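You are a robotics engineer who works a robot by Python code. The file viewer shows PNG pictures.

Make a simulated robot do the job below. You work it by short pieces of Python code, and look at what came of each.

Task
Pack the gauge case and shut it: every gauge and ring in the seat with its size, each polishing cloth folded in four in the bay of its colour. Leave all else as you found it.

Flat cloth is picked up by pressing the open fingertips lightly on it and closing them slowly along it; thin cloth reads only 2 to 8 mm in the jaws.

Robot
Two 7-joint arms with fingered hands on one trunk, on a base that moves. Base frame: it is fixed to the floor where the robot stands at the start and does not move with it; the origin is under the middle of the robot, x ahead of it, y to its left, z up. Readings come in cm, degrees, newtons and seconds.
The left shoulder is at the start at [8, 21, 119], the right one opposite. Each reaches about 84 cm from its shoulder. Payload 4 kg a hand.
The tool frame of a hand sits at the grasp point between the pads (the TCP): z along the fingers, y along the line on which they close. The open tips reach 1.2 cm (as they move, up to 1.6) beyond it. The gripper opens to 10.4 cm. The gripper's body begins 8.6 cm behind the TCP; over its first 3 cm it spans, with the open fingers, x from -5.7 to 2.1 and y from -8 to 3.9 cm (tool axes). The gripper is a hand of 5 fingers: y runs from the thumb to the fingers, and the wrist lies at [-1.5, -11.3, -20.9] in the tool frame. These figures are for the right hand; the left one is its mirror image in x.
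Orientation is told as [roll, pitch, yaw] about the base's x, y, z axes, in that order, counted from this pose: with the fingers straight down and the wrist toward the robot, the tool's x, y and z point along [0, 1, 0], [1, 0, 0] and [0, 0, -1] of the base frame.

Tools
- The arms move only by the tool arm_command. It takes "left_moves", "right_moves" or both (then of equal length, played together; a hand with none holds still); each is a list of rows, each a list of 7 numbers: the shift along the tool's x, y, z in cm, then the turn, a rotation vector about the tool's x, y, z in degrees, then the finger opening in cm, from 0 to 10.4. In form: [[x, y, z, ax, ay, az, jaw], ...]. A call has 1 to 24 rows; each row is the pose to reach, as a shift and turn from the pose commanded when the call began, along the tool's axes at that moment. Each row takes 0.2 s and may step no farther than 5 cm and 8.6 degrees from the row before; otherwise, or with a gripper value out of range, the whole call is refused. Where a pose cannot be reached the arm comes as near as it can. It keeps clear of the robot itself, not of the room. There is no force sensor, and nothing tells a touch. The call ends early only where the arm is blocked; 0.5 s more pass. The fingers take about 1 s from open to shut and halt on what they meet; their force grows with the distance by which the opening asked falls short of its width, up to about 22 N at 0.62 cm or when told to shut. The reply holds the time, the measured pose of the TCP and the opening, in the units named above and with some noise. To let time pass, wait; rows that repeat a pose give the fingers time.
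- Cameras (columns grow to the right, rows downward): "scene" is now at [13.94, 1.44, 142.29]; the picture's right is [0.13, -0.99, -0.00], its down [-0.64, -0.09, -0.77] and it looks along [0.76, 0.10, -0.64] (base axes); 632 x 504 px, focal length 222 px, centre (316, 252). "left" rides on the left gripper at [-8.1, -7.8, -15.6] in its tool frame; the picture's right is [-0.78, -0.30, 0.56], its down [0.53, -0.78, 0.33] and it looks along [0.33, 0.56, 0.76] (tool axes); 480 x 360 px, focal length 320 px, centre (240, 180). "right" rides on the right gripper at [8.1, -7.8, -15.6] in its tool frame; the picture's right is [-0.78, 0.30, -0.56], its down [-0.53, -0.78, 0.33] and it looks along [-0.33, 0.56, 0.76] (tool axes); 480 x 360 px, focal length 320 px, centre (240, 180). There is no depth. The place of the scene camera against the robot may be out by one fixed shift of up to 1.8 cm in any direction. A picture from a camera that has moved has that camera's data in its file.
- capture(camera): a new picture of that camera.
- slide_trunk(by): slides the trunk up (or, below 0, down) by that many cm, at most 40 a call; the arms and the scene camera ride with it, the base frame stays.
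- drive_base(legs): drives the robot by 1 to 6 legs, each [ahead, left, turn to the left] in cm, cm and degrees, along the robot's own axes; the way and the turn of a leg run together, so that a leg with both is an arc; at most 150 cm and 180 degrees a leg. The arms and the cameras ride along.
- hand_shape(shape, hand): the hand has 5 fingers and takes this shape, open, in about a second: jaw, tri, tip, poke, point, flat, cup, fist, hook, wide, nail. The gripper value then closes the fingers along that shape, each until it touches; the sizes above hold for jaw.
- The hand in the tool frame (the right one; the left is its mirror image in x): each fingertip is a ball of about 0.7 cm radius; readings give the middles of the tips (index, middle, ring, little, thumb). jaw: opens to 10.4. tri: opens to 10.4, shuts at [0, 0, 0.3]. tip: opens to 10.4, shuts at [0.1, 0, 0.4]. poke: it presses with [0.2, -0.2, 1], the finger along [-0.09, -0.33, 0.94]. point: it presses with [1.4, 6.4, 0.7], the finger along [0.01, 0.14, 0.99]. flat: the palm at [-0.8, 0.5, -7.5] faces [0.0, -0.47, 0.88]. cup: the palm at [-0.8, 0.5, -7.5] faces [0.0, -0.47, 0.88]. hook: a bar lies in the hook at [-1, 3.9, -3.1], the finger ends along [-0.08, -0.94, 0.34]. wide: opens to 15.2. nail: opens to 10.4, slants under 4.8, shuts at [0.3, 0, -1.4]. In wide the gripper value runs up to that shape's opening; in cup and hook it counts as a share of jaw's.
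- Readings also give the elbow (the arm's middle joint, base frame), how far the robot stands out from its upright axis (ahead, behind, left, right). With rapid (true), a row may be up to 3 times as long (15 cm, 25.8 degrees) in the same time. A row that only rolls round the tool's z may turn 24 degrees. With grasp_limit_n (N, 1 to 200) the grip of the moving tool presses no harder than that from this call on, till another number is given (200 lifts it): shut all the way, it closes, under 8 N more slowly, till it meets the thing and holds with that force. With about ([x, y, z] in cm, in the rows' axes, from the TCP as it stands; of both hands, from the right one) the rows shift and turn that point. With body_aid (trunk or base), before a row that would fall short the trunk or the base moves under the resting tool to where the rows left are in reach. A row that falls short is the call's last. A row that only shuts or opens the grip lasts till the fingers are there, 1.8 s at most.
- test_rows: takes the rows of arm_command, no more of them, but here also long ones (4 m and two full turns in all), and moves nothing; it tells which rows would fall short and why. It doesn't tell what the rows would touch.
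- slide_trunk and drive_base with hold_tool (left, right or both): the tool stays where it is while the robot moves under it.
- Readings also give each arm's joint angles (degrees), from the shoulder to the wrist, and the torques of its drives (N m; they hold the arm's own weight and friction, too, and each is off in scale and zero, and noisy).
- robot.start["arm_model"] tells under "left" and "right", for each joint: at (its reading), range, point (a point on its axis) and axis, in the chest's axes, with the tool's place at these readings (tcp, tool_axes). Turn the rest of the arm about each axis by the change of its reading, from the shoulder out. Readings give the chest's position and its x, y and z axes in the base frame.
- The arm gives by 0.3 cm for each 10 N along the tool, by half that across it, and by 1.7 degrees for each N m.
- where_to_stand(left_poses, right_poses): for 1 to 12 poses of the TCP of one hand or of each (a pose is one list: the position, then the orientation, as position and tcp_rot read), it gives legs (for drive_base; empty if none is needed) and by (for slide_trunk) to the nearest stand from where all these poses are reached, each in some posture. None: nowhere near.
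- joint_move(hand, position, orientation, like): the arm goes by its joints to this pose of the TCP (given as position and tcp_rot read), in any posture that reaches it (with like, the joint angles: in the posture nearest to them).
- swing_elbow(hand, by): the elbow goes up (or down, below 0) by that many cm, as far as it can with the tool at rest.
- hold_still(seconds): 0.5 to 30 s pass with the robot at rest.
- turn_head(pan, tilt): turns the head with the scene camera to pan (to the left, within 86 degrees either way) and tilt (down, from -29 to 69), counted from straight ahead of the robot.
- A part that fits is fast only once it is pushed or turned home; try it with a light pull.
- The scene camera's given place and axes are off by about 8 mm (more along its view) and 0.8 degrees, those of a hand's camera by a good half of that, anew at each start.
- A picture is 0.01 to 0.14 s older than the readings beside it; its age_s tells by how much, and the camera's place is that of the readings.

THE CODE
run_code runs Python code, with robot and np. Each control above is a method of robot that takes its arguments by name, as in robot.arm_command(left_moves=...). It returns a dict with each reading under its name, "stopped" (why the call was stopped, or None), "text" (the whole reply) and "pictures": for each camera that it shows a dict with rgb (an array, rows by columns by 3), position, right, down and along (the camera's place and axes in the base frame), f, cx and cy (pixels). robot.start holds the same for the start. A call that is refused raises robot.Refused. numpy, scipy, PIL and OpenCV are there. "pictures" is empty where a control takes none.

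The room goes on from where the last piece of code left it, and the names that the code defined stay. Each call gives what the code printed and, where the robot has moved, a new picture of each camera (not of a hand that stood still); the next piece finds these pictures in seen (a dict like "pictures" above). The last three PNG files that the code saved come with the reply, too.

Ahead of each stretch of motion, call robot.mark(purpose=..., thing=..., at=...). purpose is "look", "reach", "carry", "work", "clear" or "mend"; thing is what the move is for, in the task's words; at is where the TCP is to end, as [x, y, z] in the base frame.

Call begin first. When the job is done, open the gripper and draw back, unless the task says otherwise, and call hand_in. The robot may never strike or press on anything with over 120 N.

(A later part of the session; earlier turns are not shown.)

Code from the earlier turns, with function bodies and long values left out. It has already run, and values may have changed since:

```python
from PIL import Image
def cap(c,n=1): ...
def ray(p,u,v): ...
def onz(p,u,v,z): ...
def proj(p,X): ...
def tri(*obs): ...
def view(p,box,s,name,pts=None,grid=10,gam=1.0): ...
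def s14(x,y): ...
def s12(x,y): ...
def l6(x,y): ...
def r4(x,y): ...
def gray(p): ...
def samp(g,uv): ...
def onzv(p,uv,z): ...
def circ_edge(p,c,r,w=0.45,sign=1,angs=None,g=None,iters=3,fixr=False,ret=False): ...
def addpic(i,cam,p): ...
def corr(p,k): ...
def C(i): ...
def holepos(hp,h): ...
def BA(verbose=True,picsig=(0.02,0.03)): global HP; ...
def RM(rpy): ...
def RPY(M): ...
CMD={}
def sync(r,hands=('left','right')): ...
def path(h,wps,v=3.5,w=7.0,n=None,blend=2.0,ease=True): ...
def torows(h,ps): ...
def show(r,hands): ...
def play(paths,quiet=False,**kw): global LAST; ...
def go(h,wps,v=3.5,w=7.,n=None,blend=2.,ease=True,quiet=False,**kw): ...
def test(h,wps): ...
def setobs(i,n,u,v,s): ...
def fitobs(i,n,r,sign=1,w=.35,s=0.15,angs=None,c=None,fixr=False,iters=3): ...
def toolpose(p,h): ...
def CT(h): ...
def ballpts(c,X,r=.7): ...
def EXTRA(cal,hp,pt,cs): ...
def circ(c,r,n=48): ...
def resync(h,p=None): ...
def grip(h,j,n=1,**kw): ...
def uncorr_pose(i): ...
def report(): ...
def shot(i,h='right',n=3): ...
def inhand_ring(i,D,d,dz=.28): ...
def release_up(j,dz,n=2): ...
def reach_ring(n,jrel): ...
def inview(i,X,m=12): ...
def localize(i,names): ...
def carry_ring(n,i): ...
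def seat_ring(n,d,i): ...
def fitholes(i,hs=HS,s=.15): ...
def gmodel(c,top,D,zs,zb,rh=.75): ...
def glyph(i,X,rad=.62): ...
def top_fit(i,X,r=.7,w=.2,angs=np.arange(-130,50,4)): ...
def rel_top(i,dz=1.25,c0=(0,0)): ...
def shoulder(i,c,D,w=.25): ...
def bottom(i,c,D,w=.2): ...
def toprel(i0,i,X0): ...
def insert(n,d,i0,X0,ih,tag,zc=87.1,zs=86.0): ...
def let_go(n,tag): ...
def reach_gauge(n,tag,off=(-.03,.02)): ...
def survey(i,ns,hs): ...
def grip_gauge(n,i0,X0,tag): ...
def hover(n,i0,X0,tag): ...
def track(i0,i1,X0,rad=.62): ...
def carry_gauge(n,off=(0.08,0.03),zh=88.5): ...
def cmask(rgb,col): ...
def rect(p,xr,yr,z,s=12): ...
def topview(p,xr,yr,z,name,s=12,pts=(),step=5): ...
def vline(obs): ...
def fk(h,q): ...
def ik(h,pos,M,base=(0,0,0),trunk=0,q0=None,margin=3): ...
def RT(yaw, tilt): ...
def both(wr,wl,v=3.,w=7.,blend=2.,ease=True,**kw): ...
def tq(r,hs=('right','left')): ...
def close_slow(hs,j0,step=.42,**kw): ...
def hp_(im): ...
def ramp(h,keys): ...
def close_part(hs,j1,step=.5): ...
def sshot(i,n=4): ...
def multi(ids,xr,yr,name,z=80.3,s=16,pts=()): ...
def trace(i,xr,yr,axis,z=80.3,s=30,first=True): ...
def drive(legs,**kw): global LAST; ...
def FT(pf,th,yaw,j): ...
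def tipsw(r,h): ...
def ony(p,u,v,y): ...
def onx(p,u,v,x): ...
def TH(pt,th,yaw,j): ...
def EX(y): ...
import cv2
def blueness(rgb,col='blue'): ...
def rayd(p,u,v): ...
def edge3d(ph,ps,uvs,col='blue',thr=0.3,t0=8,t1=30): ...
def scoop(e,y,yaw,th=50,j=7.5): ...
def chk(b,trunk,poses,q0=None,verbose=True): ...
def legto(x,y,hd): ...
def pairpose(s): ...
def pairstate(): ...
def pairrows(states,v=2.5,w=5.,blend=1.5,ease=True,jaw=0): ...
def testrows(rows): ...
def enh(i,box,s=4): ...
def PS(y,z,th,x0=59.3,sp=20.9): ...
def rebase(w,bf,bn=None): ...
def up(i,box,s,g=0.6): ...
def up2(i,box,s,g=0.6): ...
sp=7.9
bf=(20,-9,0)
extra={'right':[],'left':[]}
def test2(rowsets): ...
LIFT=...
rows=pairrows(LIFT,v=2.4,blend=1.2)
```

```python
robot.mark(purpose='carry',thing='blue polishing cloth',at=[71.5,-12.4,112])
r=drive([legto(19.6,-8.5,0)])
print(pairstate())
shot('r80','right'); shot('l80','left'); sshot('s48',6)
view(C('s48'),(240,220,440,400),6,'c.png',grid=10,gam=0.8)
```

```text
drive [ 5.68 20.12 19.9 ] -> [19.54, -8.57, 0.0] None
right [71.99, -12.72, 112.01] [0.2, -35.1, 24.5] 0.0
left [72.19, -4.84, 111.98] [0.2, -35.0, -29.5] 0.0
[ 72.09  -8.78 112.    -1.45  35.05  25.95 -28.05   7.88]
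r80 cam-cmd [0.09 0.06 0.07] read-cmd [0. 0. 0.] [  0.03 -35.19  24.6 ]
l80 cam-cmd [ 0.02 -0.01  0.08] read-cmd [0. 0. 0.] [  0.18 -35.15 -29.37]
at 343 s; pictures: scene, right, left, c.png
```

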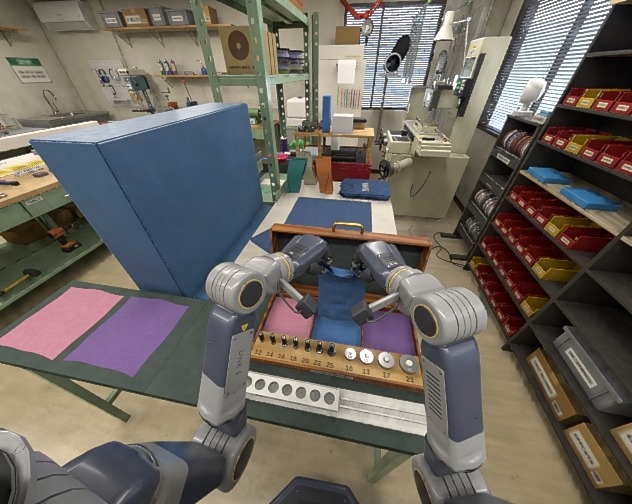

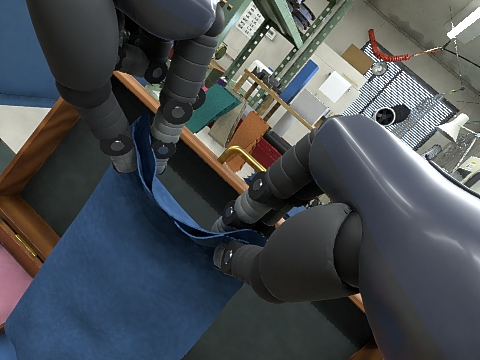

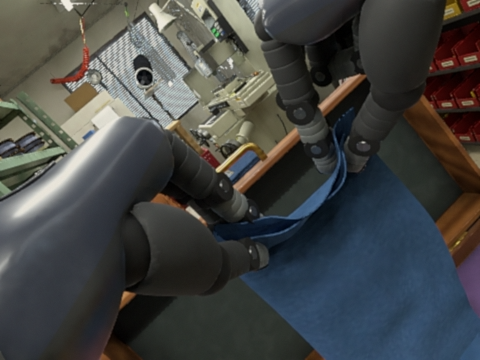

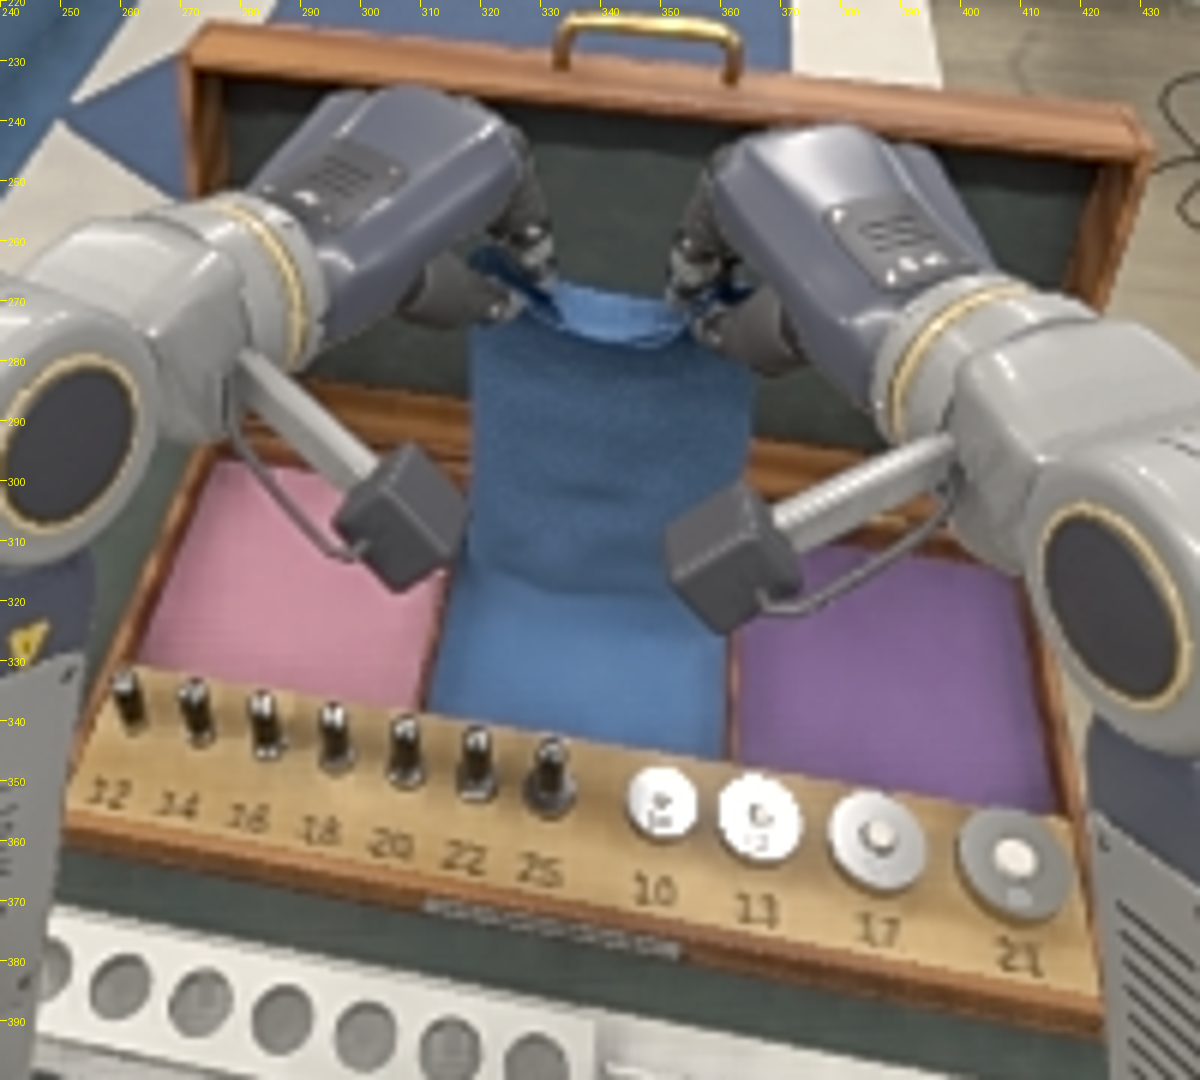

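```python
print(tri((C('s48'),318,314),(C('r80'),5,325)))
print(tri((C('s47'),318,315),(C('r79'),1,328)))
for x in(71,72,73,74): print(x,onx(C('s48'),318,314,x).round(1),onx(C('s48'),340,319,x).round(1),onx(C('s48'),365,285,x).round(1),onx(C('s48'),319,280,x).round(1),onx(C('l80'),479,338,x).round(1))
Image.fromarray((255*(np.hstack([C('l80')['rgb'],C('r80')['rgb']])/255.)**0.6).astype(np.uint8)).resize((1920,720),Image.BICUBIC).save('b.png')
```

```text
(array([75.18, -2.93, 88.4 ]), array([0.13, 0.13]))
(array([54.86, 43.77, 89.74]), array([0.12, 0.12]))
71 [71.  -3.4 94.5] [71.  -9.7 93.4] [ 71.  -14.7 108.2] [ 71.   -3.6 108.4] [ 71.  -12.6  92.8]
72 [72.  -3.3 93.1] [72.  -9.8 91.9] [ 72.  -14.9 107.2] [ 72.   -3.5 107.3] [ 72.  -13.1  91.1]
73 [73.  -3.2 91.7] [73.  -9.8 90.5] [ 73.  -15.  106.1] [ 73.   -3.3 106.3] [ 73.  -13.7  89.3]
74 [74.  -3.  90.3] [74.  -9.8 89. ] [ 74.  -15.2 105. ] [ 74.   -3.2 105.2] [ 74.  -14.2  87.6]
at 343 s; pictures: b.png
```

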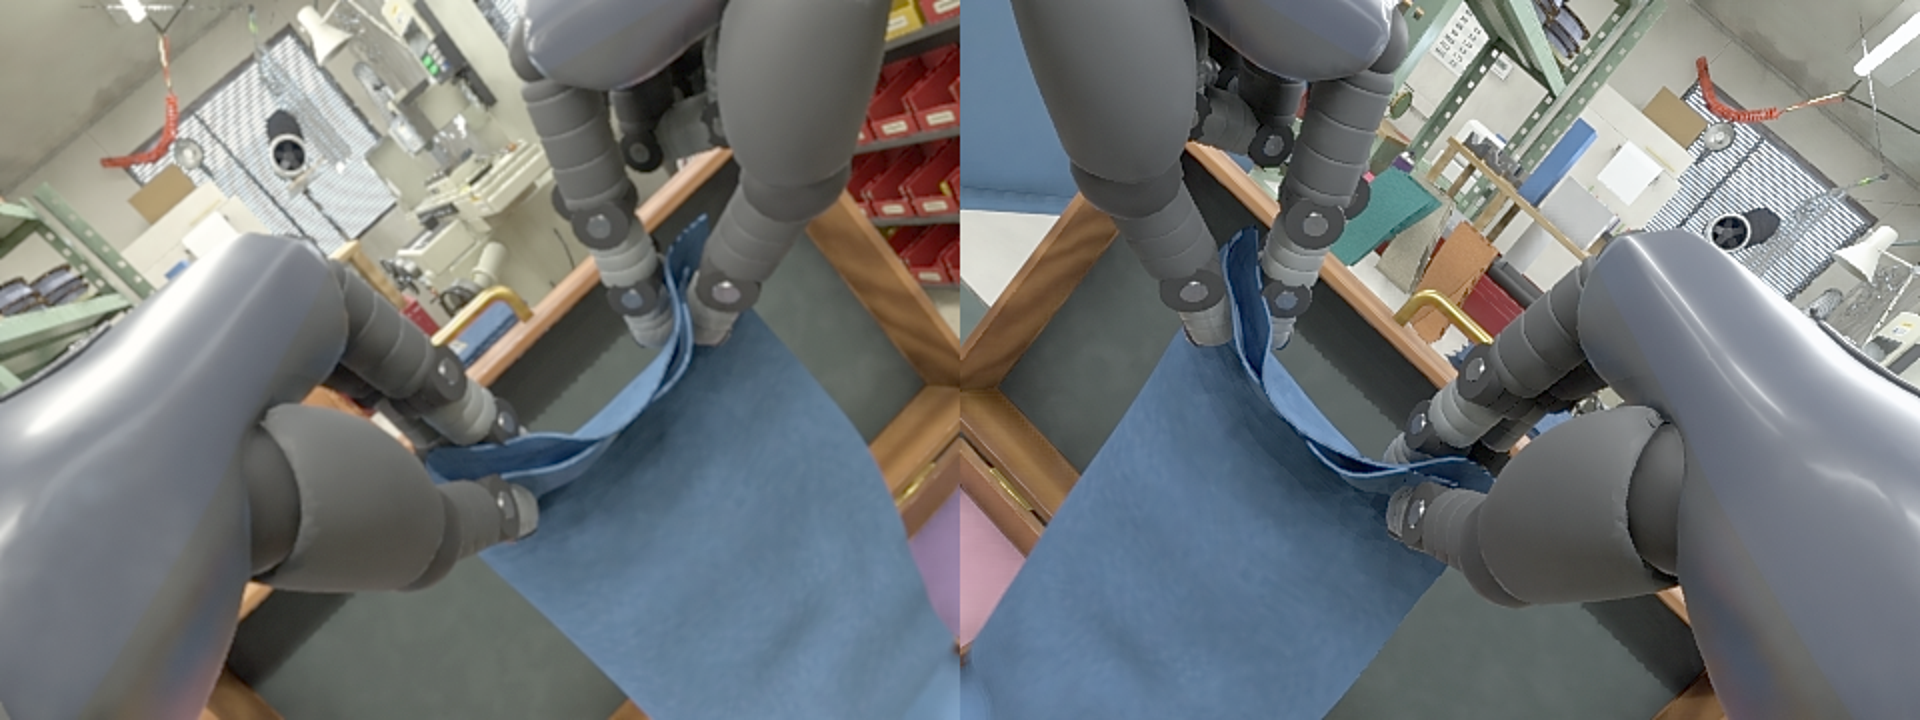

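```python
robot.mark(purpose='work',thing='blue polishing cloth',at=[85.3,-12.6,91.3])
def BS(x,z,th,y0=-8.1,sp=7.9,dr=27,dl=-27): return [x,y0-0.042*(x-71),z,-2.4,th,dr,dl,sp]
rows=pairrows([BS(70.2,108,35),BS(69.9,103.6,34),BS(73.0,101.1,33),BS(77.3,98.1,32),BS(81.2,95.1,31),BS(83.6,93.1,30),BS(85.3,91.3,30)],v=1.7,blend=1.0)
print(test2(rows))
r=play(rows)
shot('r81','right'); shot('l81','left'); sshot('s49',8)
view(C('s49'),(280,240,410,360),8,'c.png',grid=10,gam=0.8)
```

```text
['every row is in reach']
right [85.25, -12.44, 91.37] [-0.3, -30.2, 24.7] w 0.0 | cmd [ 85.13 -12.65  91.3 ] [  0.  -30.   24.6] q [-3.4, 25.4, -10.5, 76.3, 21.4, -35.5, -18.3]
left [85.49, -4.76, 91.42] [-0.1, -30.5, -29.2] w 0.0 | cmd [85.47 -4.75 91.3 ] [  0.  -30.  -29.4] q [-9.9, 26.7, 2.5, 74.0, -148.2, 39.5, 144.7]
r81 cam-cmd [0.22 0.2  0.09] read-cmd [0.12 0.21 0.07] [ -0.39 -30.31  24.69]
l81 cam-cmd [ 0.11 -0.1   0.07] read-cmd [ 0.02 -0.01  0.12] [ -0.09 -30.54 -29.37]
at 348 s; pictures: scene, right, left, c.png
```

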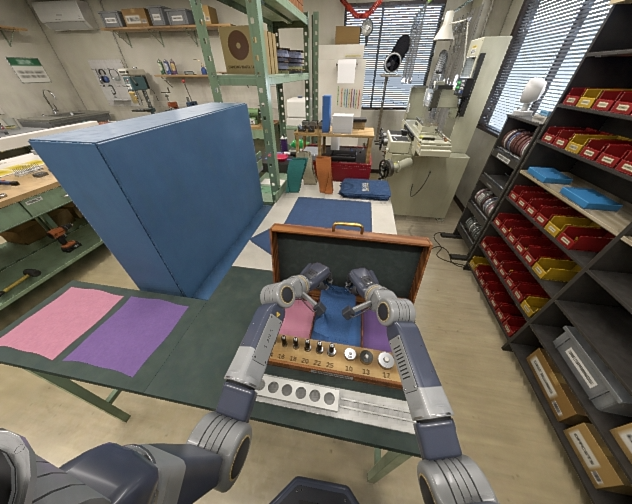

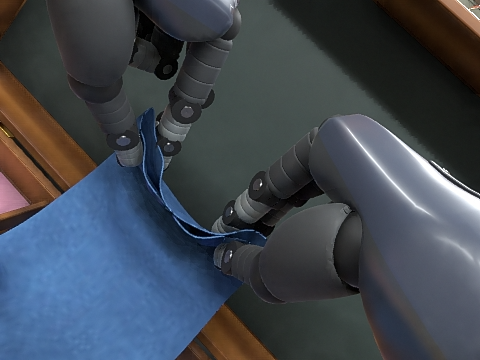

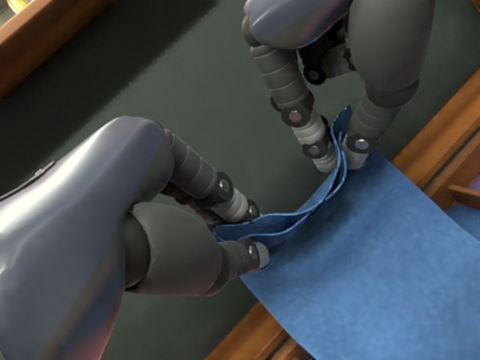

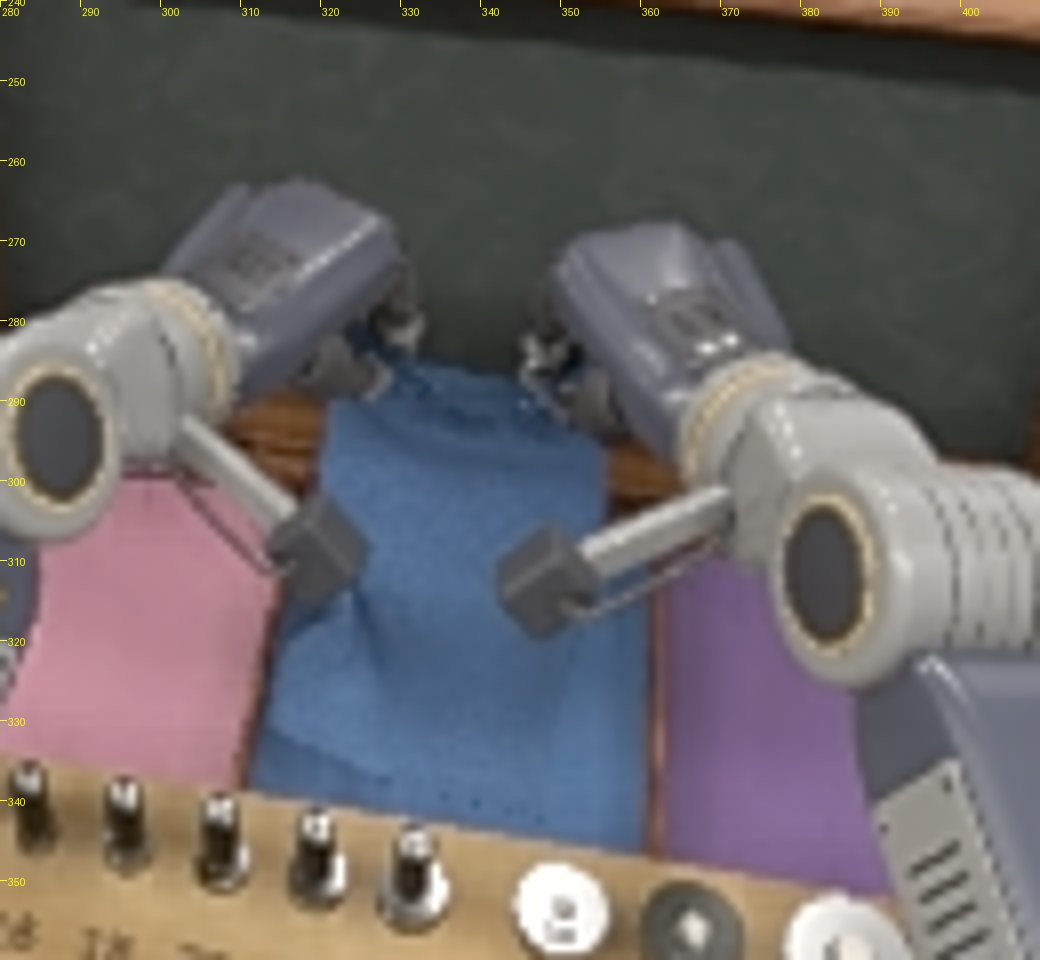

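```python
def enhimg(a,k=2.2,sg=25):
    g=a.astype(float); m=cv2.GaussianBlur(g,(0,0),sg); return np.clip((g-m)*k+m*1.15,0,255).astype(np.uint8)
sshot('s49',16)
Image.fromarray(np.hstack([enhimg(np.array(topview(C(i),(66,92),(-20,3),81.3,None,s=28))) for i in('s49','r81','l81')])).save('a.png')
```

```text
at 348 s; pictures: a.png
```

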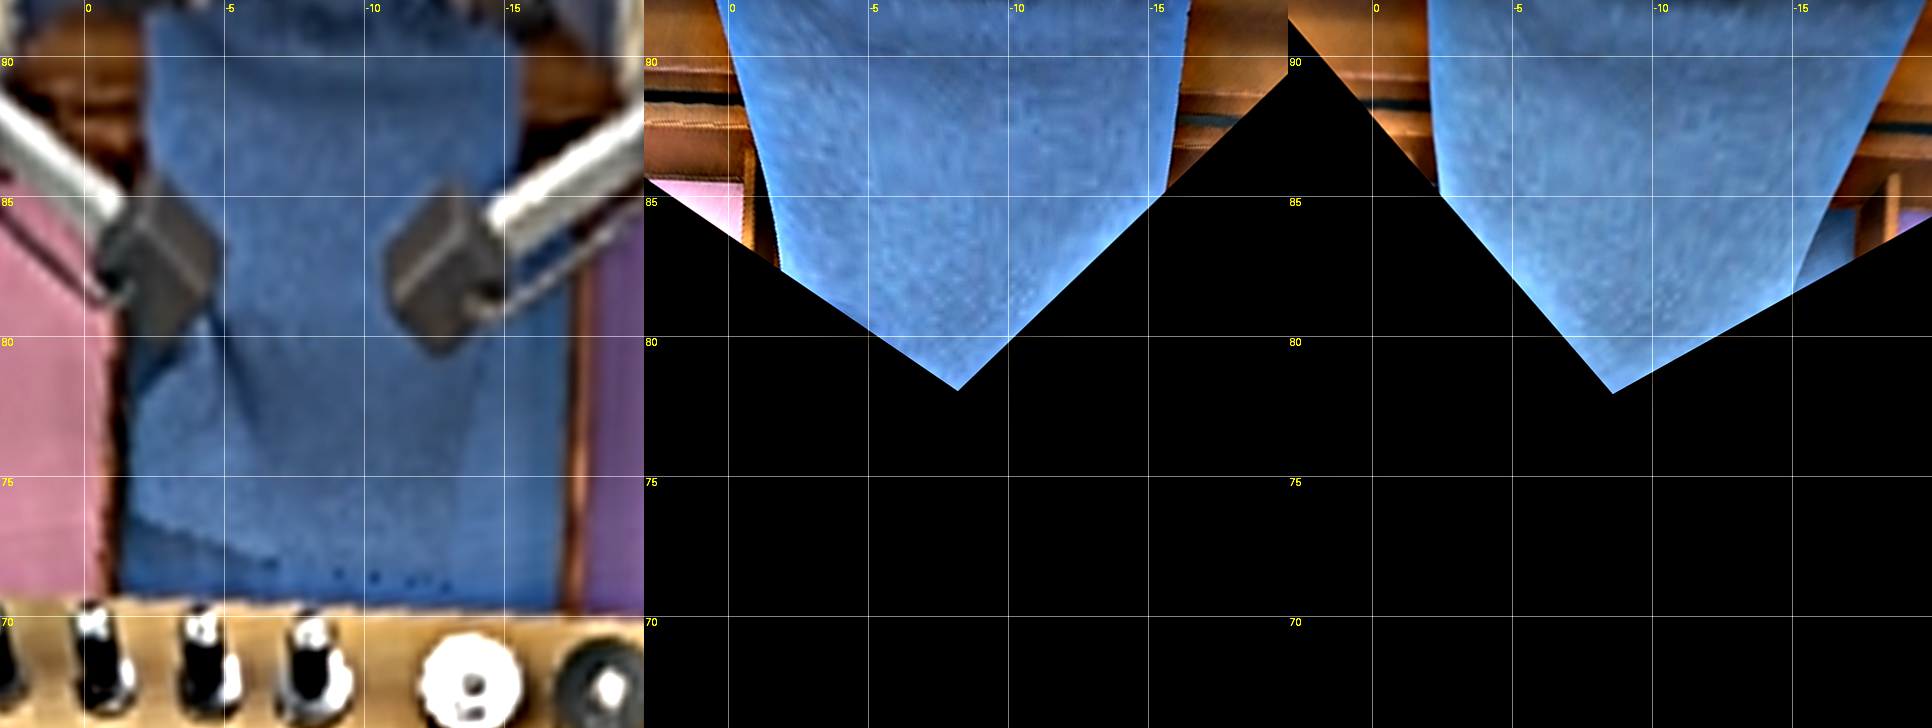

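```python
robot.mark(purpose='work',thing='blue polishing cloth',at=[75.6,-11.9,85.8])
rows=pairrows([BS(83.0,90.8,30,-8.0),BS(78.8,88.9,33,-7.8),BS(75.8,86.0,35,-7.6)],v=1.4,blend=1.2)
print(test2(rows))
r=play(rows)
shot('r82','right'); shot('l82','left'); sshot('s50',8)
view(C('s50'),(280,260,410,380),8,'c.png',grid=10,gam=0.8)
Image.fromarray((255*(np.hstack([C('l82')['rgb'],C('r82')['rgb']])/255.)**0.6).astype(np.uint8)).resize((1920,720),Image.BICUBIC).save('b.png')
```

```text
['every row is in reach']
right [75.65, -11.58, 85.97] [-0.1, -34.9, 24.6] w 0.0 | cmd [ 75.63 -11.75  86.  ] [  0.  -35.   24.6] q [-3.5, 3.9, -12.4, 87.7, 24.3, -21.2, -24.8]
left [75.85, -3.8, 85.97] [0.0, -34.7, -29.1] w 0.0 | cmd [75.97 -3.86 86.  ] [  0.  -35.  -29.4] q [-10.1, 4.7, 1.5, 86.9, -135.4, 28.2, 132.2]
r82 cam-cmd [ 0.12  0.18 -0.05] read-cmd [ 0.02  0.17 -0.03] [ -0.14 -35.02  24.69]
l82 cam-cmd [-0.04  0.01 -0.05] read-cmd [-0.12  0.06 -0.03] [  0.18 -34.82 -29.15]
at 351 s; pictures: scene, right, left, c.png, b.png
```

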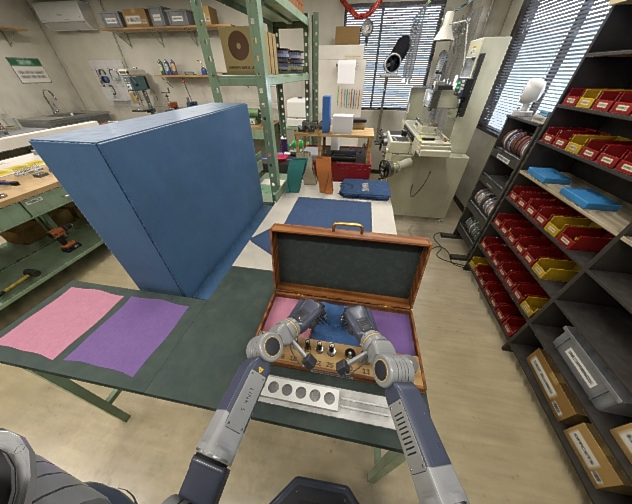

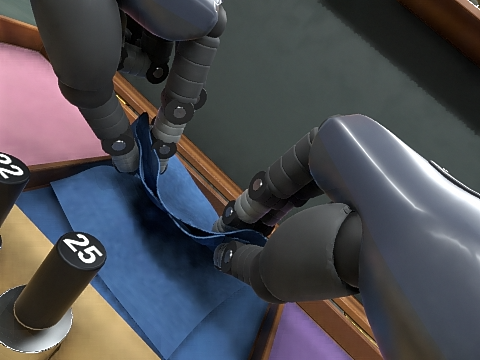

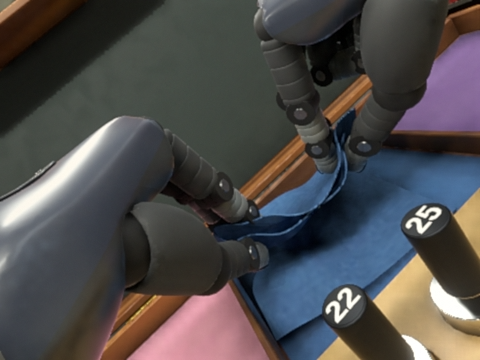

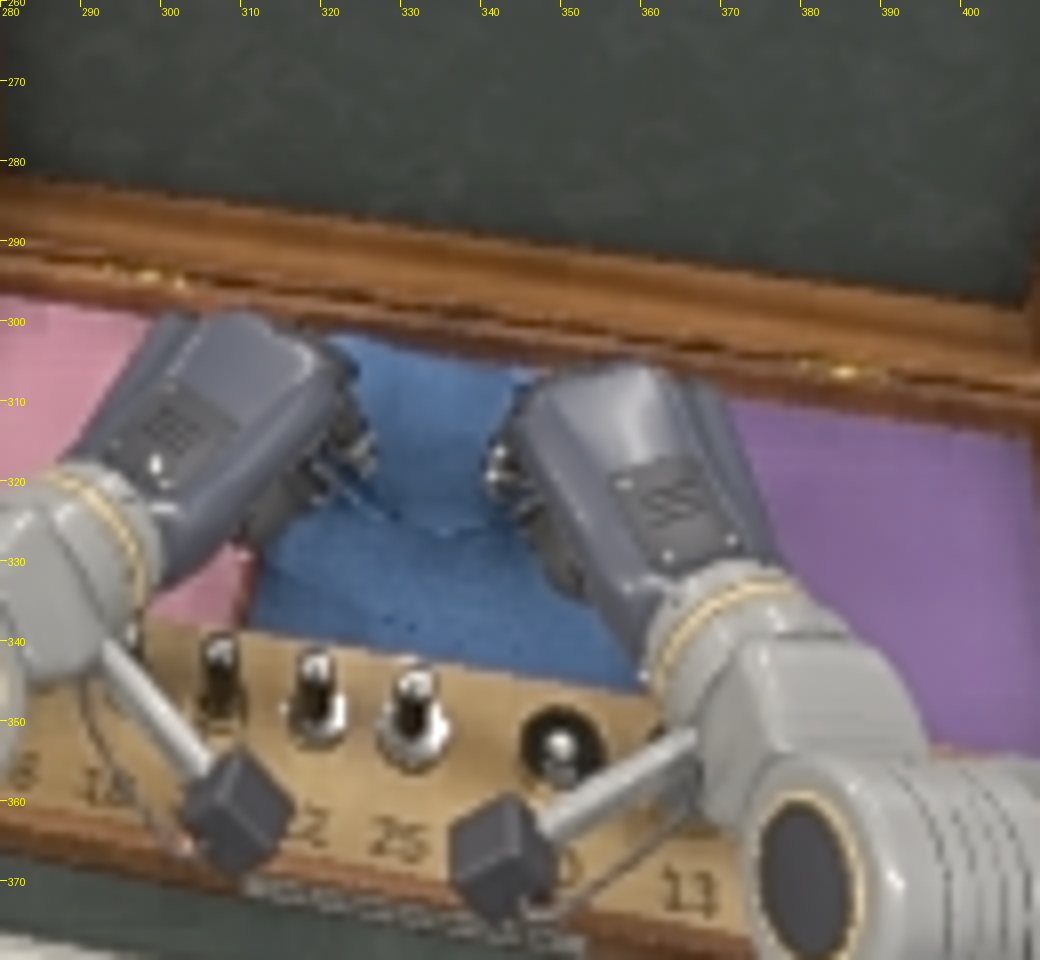

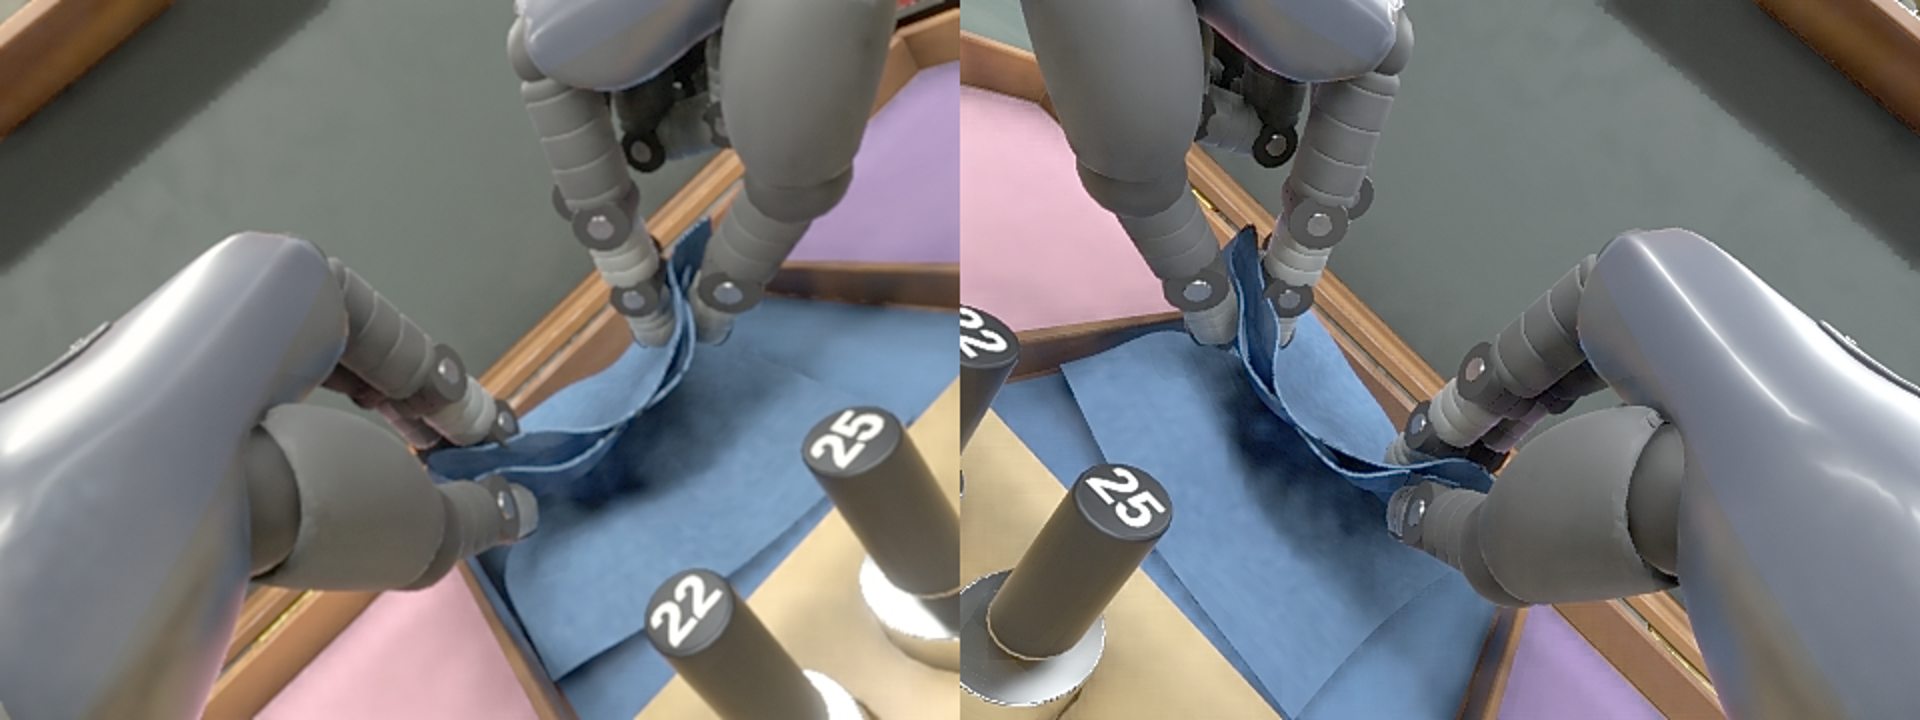

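```python
print(tri((C('r82'),51,183),(C('l82'),277,341)))
print(onz(C('r82'),167,358,81.3), onz(C('r82'),255,287,81.3))
print('fold',tri((C('r82'),200,187),(C('l82'),292,187)))
Image.fromarray(np.hstack([enhimg(np.array(topview(C(i),(66,92),(-20,3),81.3,None,s=28)),1.6) for i in('r82','l82')])).save('a.png')
```

```text
(array([74.21, -1.15, 80.96]), array([0.05, 0.05]))
[ 70.85 -12.89  81.3 ] [ 81.39 -15.62  81.3 ]
fold (array([75.85, -8.01, 86.52]), array([0.25, 0.25]))
at 351 s; pictures: a.png
```

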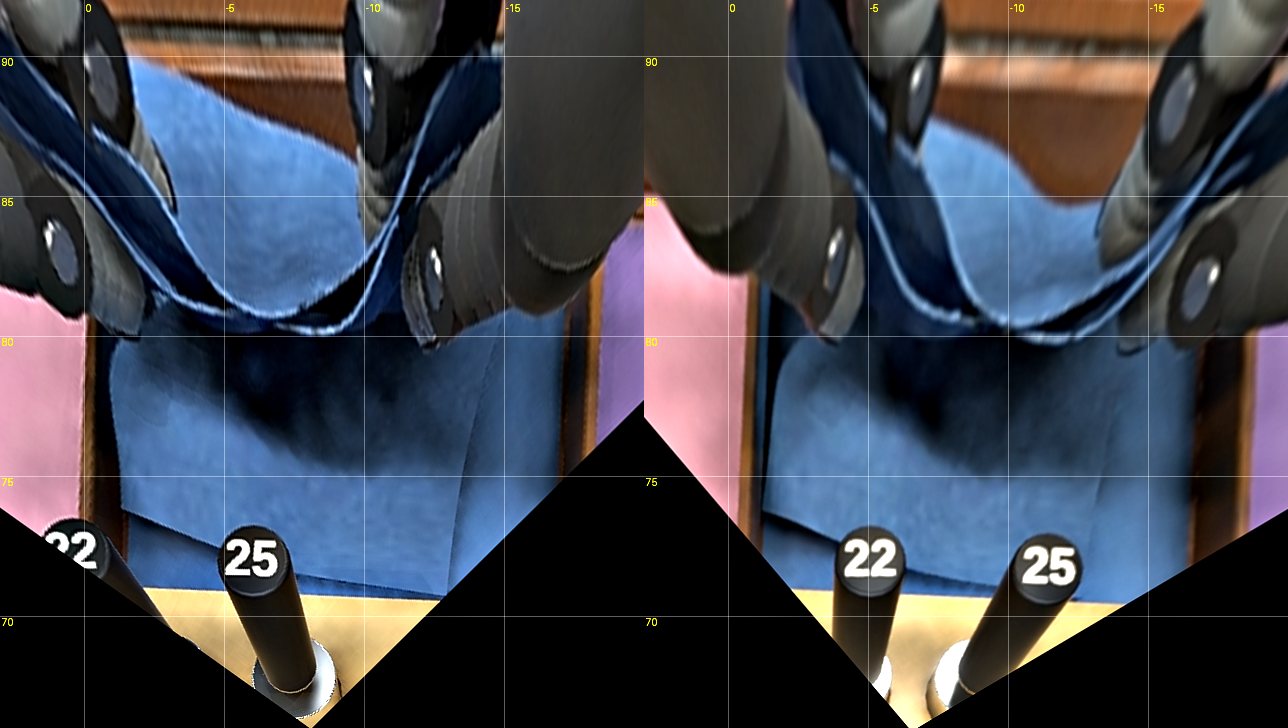

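```python
r=play(pairrows([[74.8,-7.2,84.3,-9,37,30,-24,7.9]],v=0.9,ease=False),quiet=True)
robot.mark(purpose='clear',thing='blue polishing cloth',at=[70,-12,95])
s=pairstate()
r=play({h:[(CMD[h][0],CMD[h][1],j) for j in(1.0,2.0,2.2)] for h in('right','left')},quiet=True)
t=s.copy(); t[0]-=2.2; t[2]+=2.0; t[7]+=2.2; u=t.copy(); u[0]-=2.5; u[2]+=8; u[7]+=4; u[4]=30
r=play(pairrows([t,u],v=1.6,blend=1.,jaw=2.2))
shot('r83','right'); shot('l83','left'); sshot('s51',8)
view(C('s51'),(280,260,410,380),8,'c.png',grid=10,gam=0.8)
Image.fromarray((255*(np.hstack([C('l83')['rgb'],C('r83')['rgb']])/255.)**0.6).astype(np.uint8)).resize((1920,720),Image.BICUBIC).save('b.png')
```

```text
right [68.95, -14.05, 94.42] [-0.1, -30.1, 21.0] w 2.1 | cmd [ 69.   -14.16  94.3 ] [  0. -30.  21.] q [-5.7, -3.3, -11.0, 114.3, 5.2, -44.0, -6.1]
left [71.09, -0.27, 94.22] [-0.3, -30.1, -32.6] w 2.37 | cmd [71.2  -0.24 94.3 ] [  0. -30. -33.] q [-4.8, 3.2, 4.3, 108.1, -142.7, 54.3, 142.1]
r83 cam-cmd [0.16 0.2  0.06] read-cmd [-0.05  0.11  0.12] [ -0.19 -30.29  21.03]
l83 cam-cmd [-0.   -0.06  0.03] read-cmd [-0.11 -0.03 -0.08] [ -0.26 -30.25 -32.7 ]
at 356 s; pictures: scene, right, left, c.png, b.png
```

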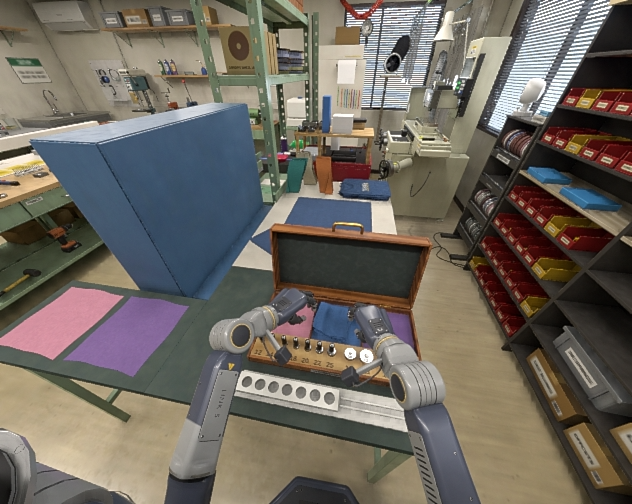

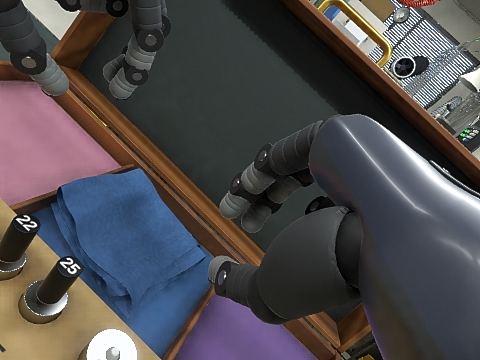

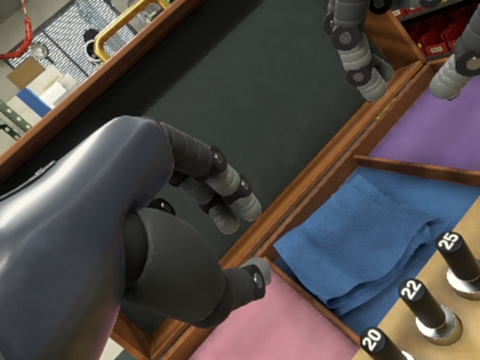

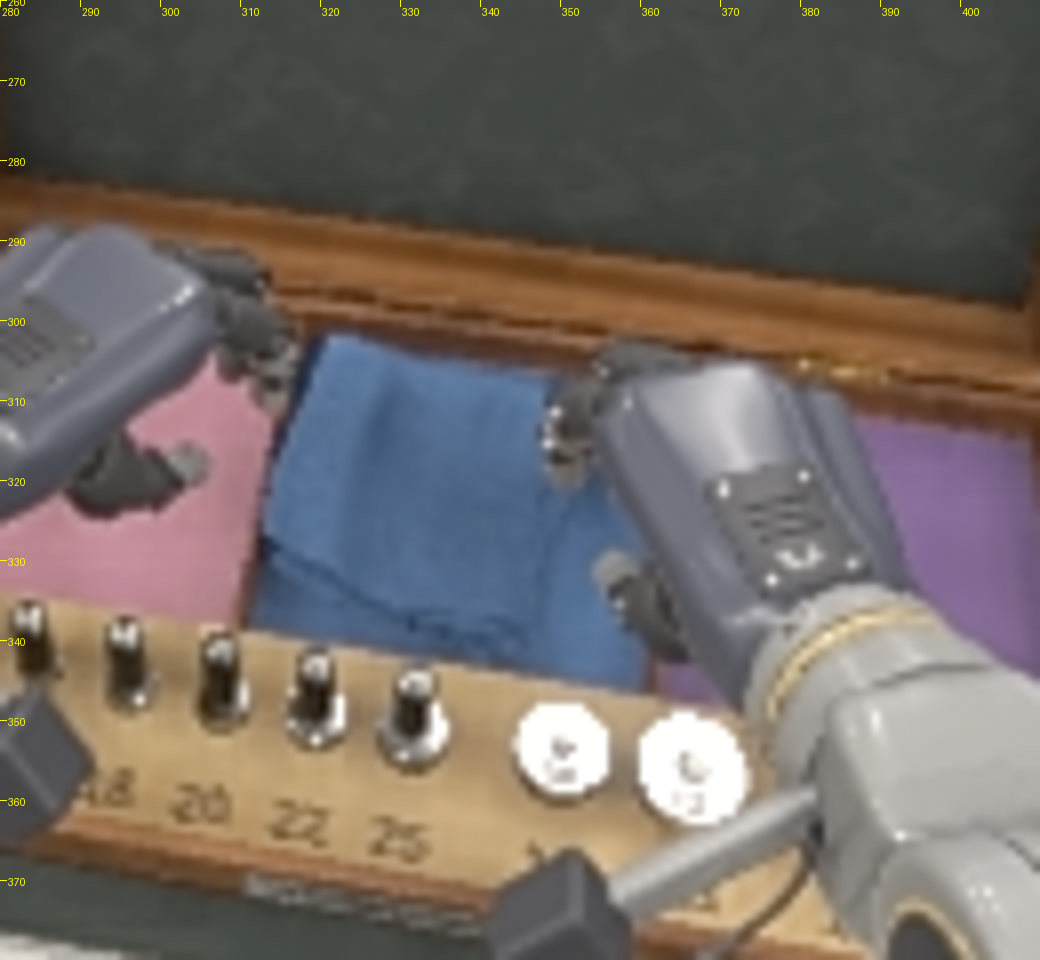

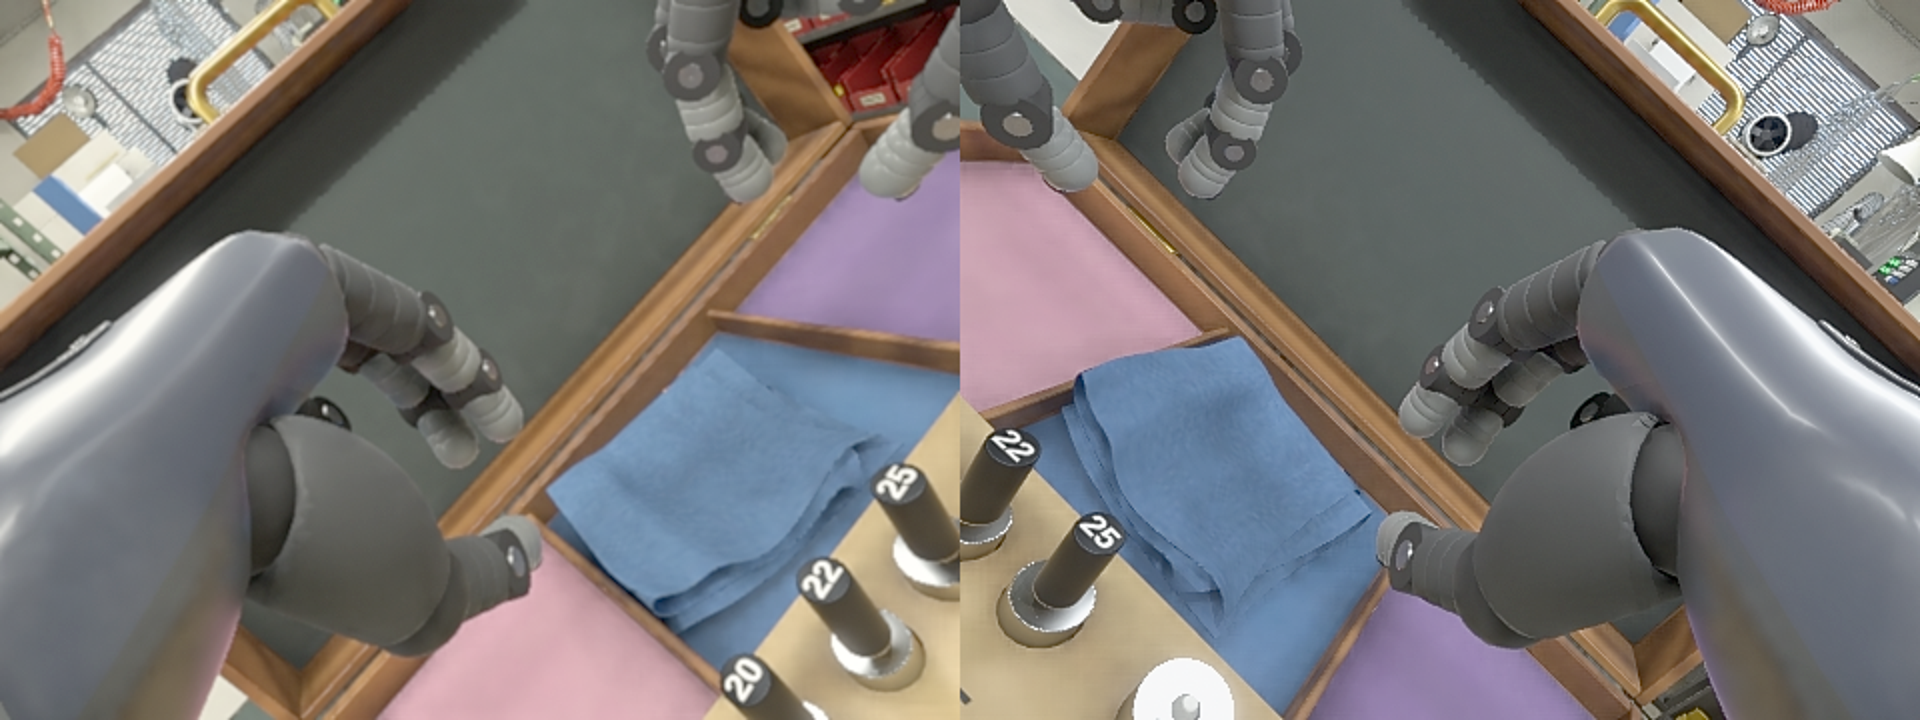

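```python
def T2(a,b,i='r83',k='l83'):
    P,e=tri((C(i),)+a,(C(k),)+b); print(P.round(2),np.round(e,2)); return P
print('far-left',end=' ');T2((140,168),(273,245))
print('near-left top',end=' ');T2((59,188),(328,303))
print('near-right',end=' ');T2((132,305),(441,219))
print('far-right',end=' ');T2((205,255),(357,175))
Image.fromarray(np.hstack([up('l83',(70,0,200,100),7,0.8),up('r83',(290,0,420,100),7,0.8)])).save('a.png')
Image.fromarray(np.hstack([up('l80',(190,120,300,200),8,0.8),up('r80',(190,120,300,200),8,0.8)])).save('b.png')
view(C('s51'),(260,210,440,260),9,'c.png',grid=10)
```

```text
far-left [83.47 -2.94 84.15] [0.05 0.05]
near-left top [73.35 -1.45 83.9 ] [0.08 0.08]
near-right [ 71.24 -12.4   82.17] [0.16 0.16]
far-right [ 81.59 -14.75  82.96] [0.03 0.03]
at 356 s; pictures: a.png, b.png, c.png
```

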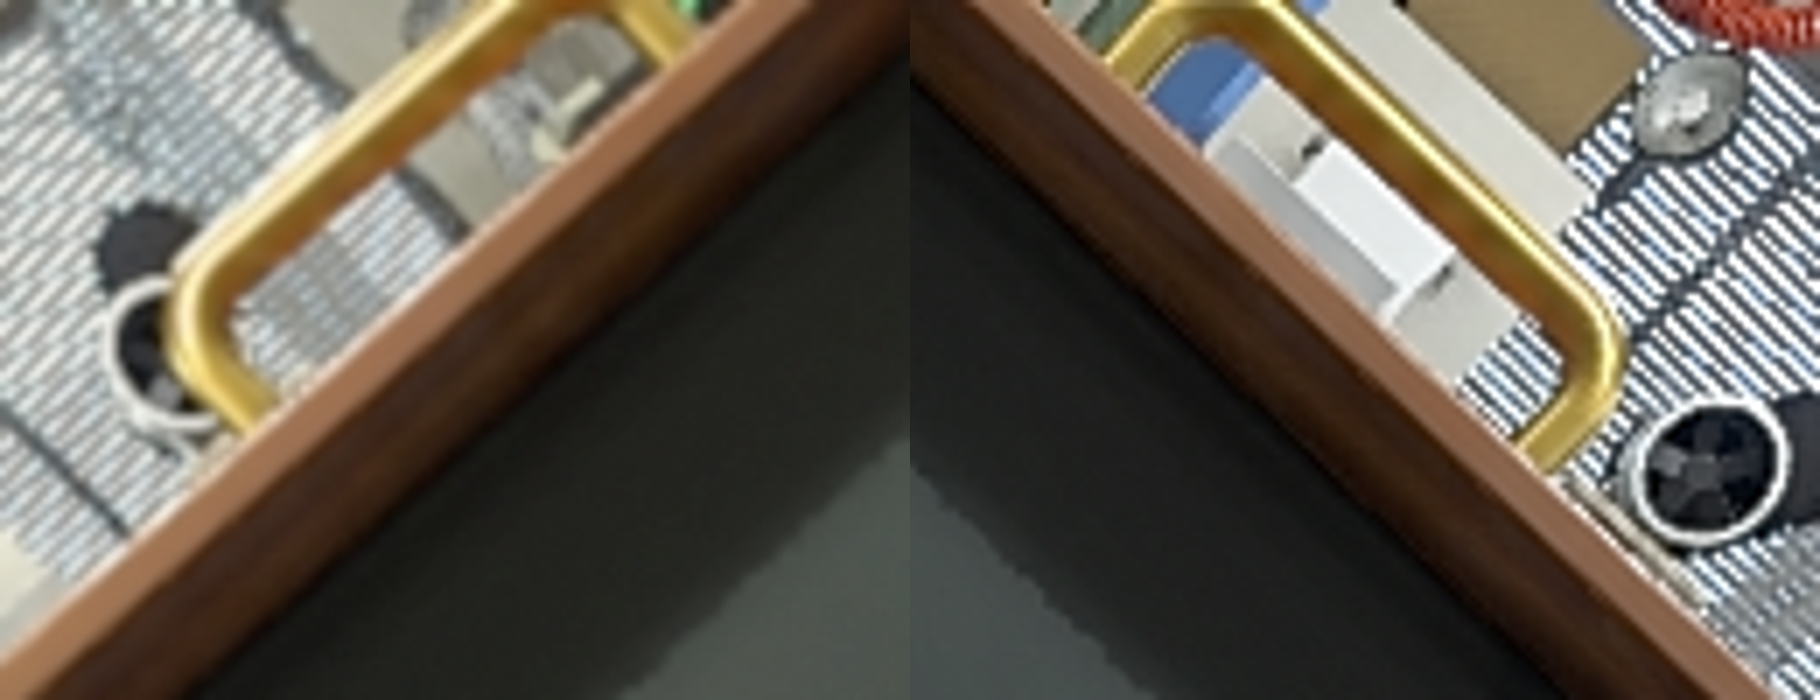

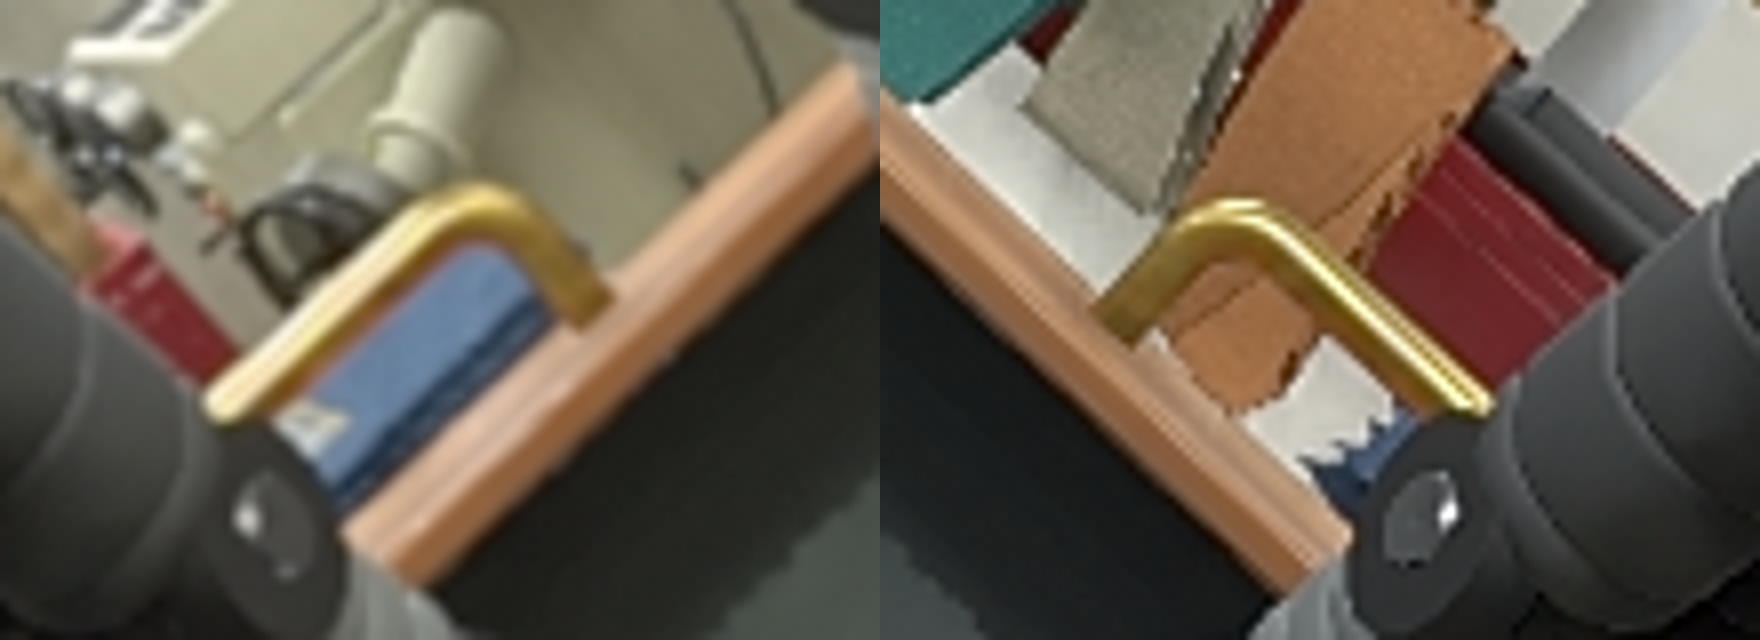

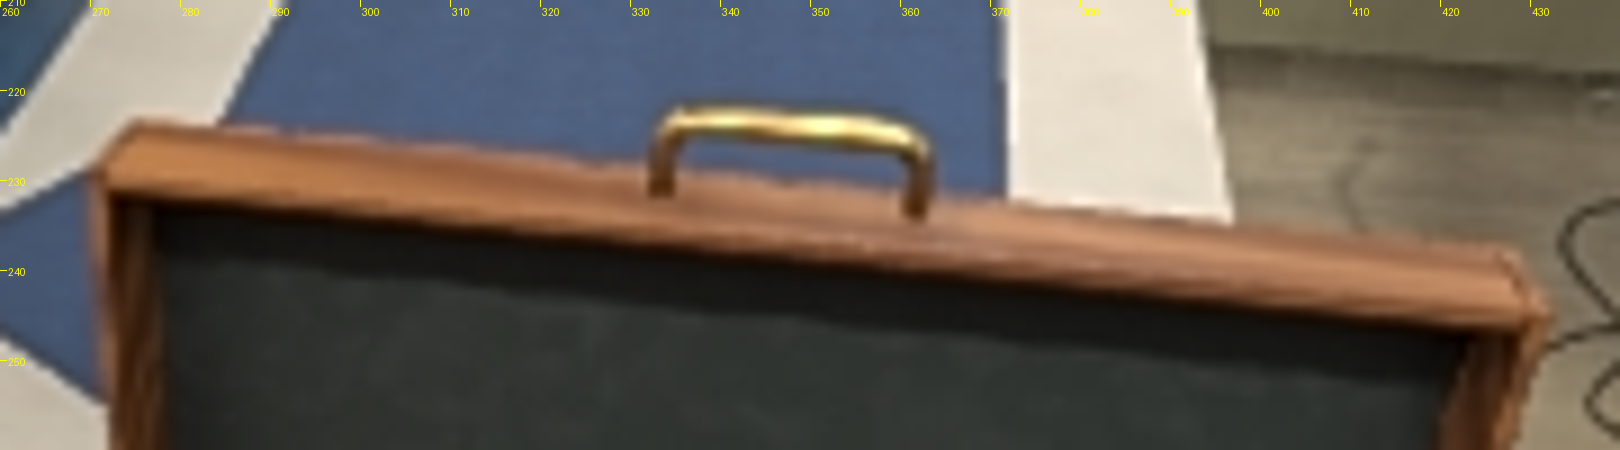

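```python
bf=(4,60,0)
WR=[((58,49.5,92),[0,-10,5],0.8),((57.5,49.7,83),[0,-1,5],0.8),((57.5,49.7,81),[0,-1,5],0.8),((51.5,49.7,81),[0,-1,5],0.8),((50,49.7,86),[0,-15,3],3),((45,49.7,82),[0,-45,2],6),((49,49.7,79),[0,-50,2],6),((53,49.5,95),[0,-36,2],0),((55,49.5,106),[0,-30,2],0)]
WL=[((59,70.3,92),[0,-10,-11],0.8),((59,70.2,83),[0,-1,-11],0.8),((59,70.2,81),[0,-1,-11],0.8),((52.4,70.2,81),[0,-1,-11],0.8),((51,70.2,86),[0,-15,-9],3),((46,70.5,82),[0,-45,-8],6),((50,70.5,79),[0,-50,-8],6),((54,70.5,95),[0,-36,-8],0),((56,70.5,106),[0,-30,-8],0)]
print(test2({'right':[rebase(w,bf) for w in WR],'left':[rebase(w,bf) for w in WL]}))
multi(('s51','s44','s33'),(46,86),(42,104),'a.png',s=10)
```

```text
['left hand would fall short: row 1, 2, 3, 4, 5, 6, 9 (row 1: joint 5 at its end (1 is at the shoulder); short by 2.2 cm and 14.0 degrees; another posture of the arm reaches the last pose; with body_aid the robot looks for a place from which the rows are in reach)']
at 356 s; pictures: scene, a.png
```

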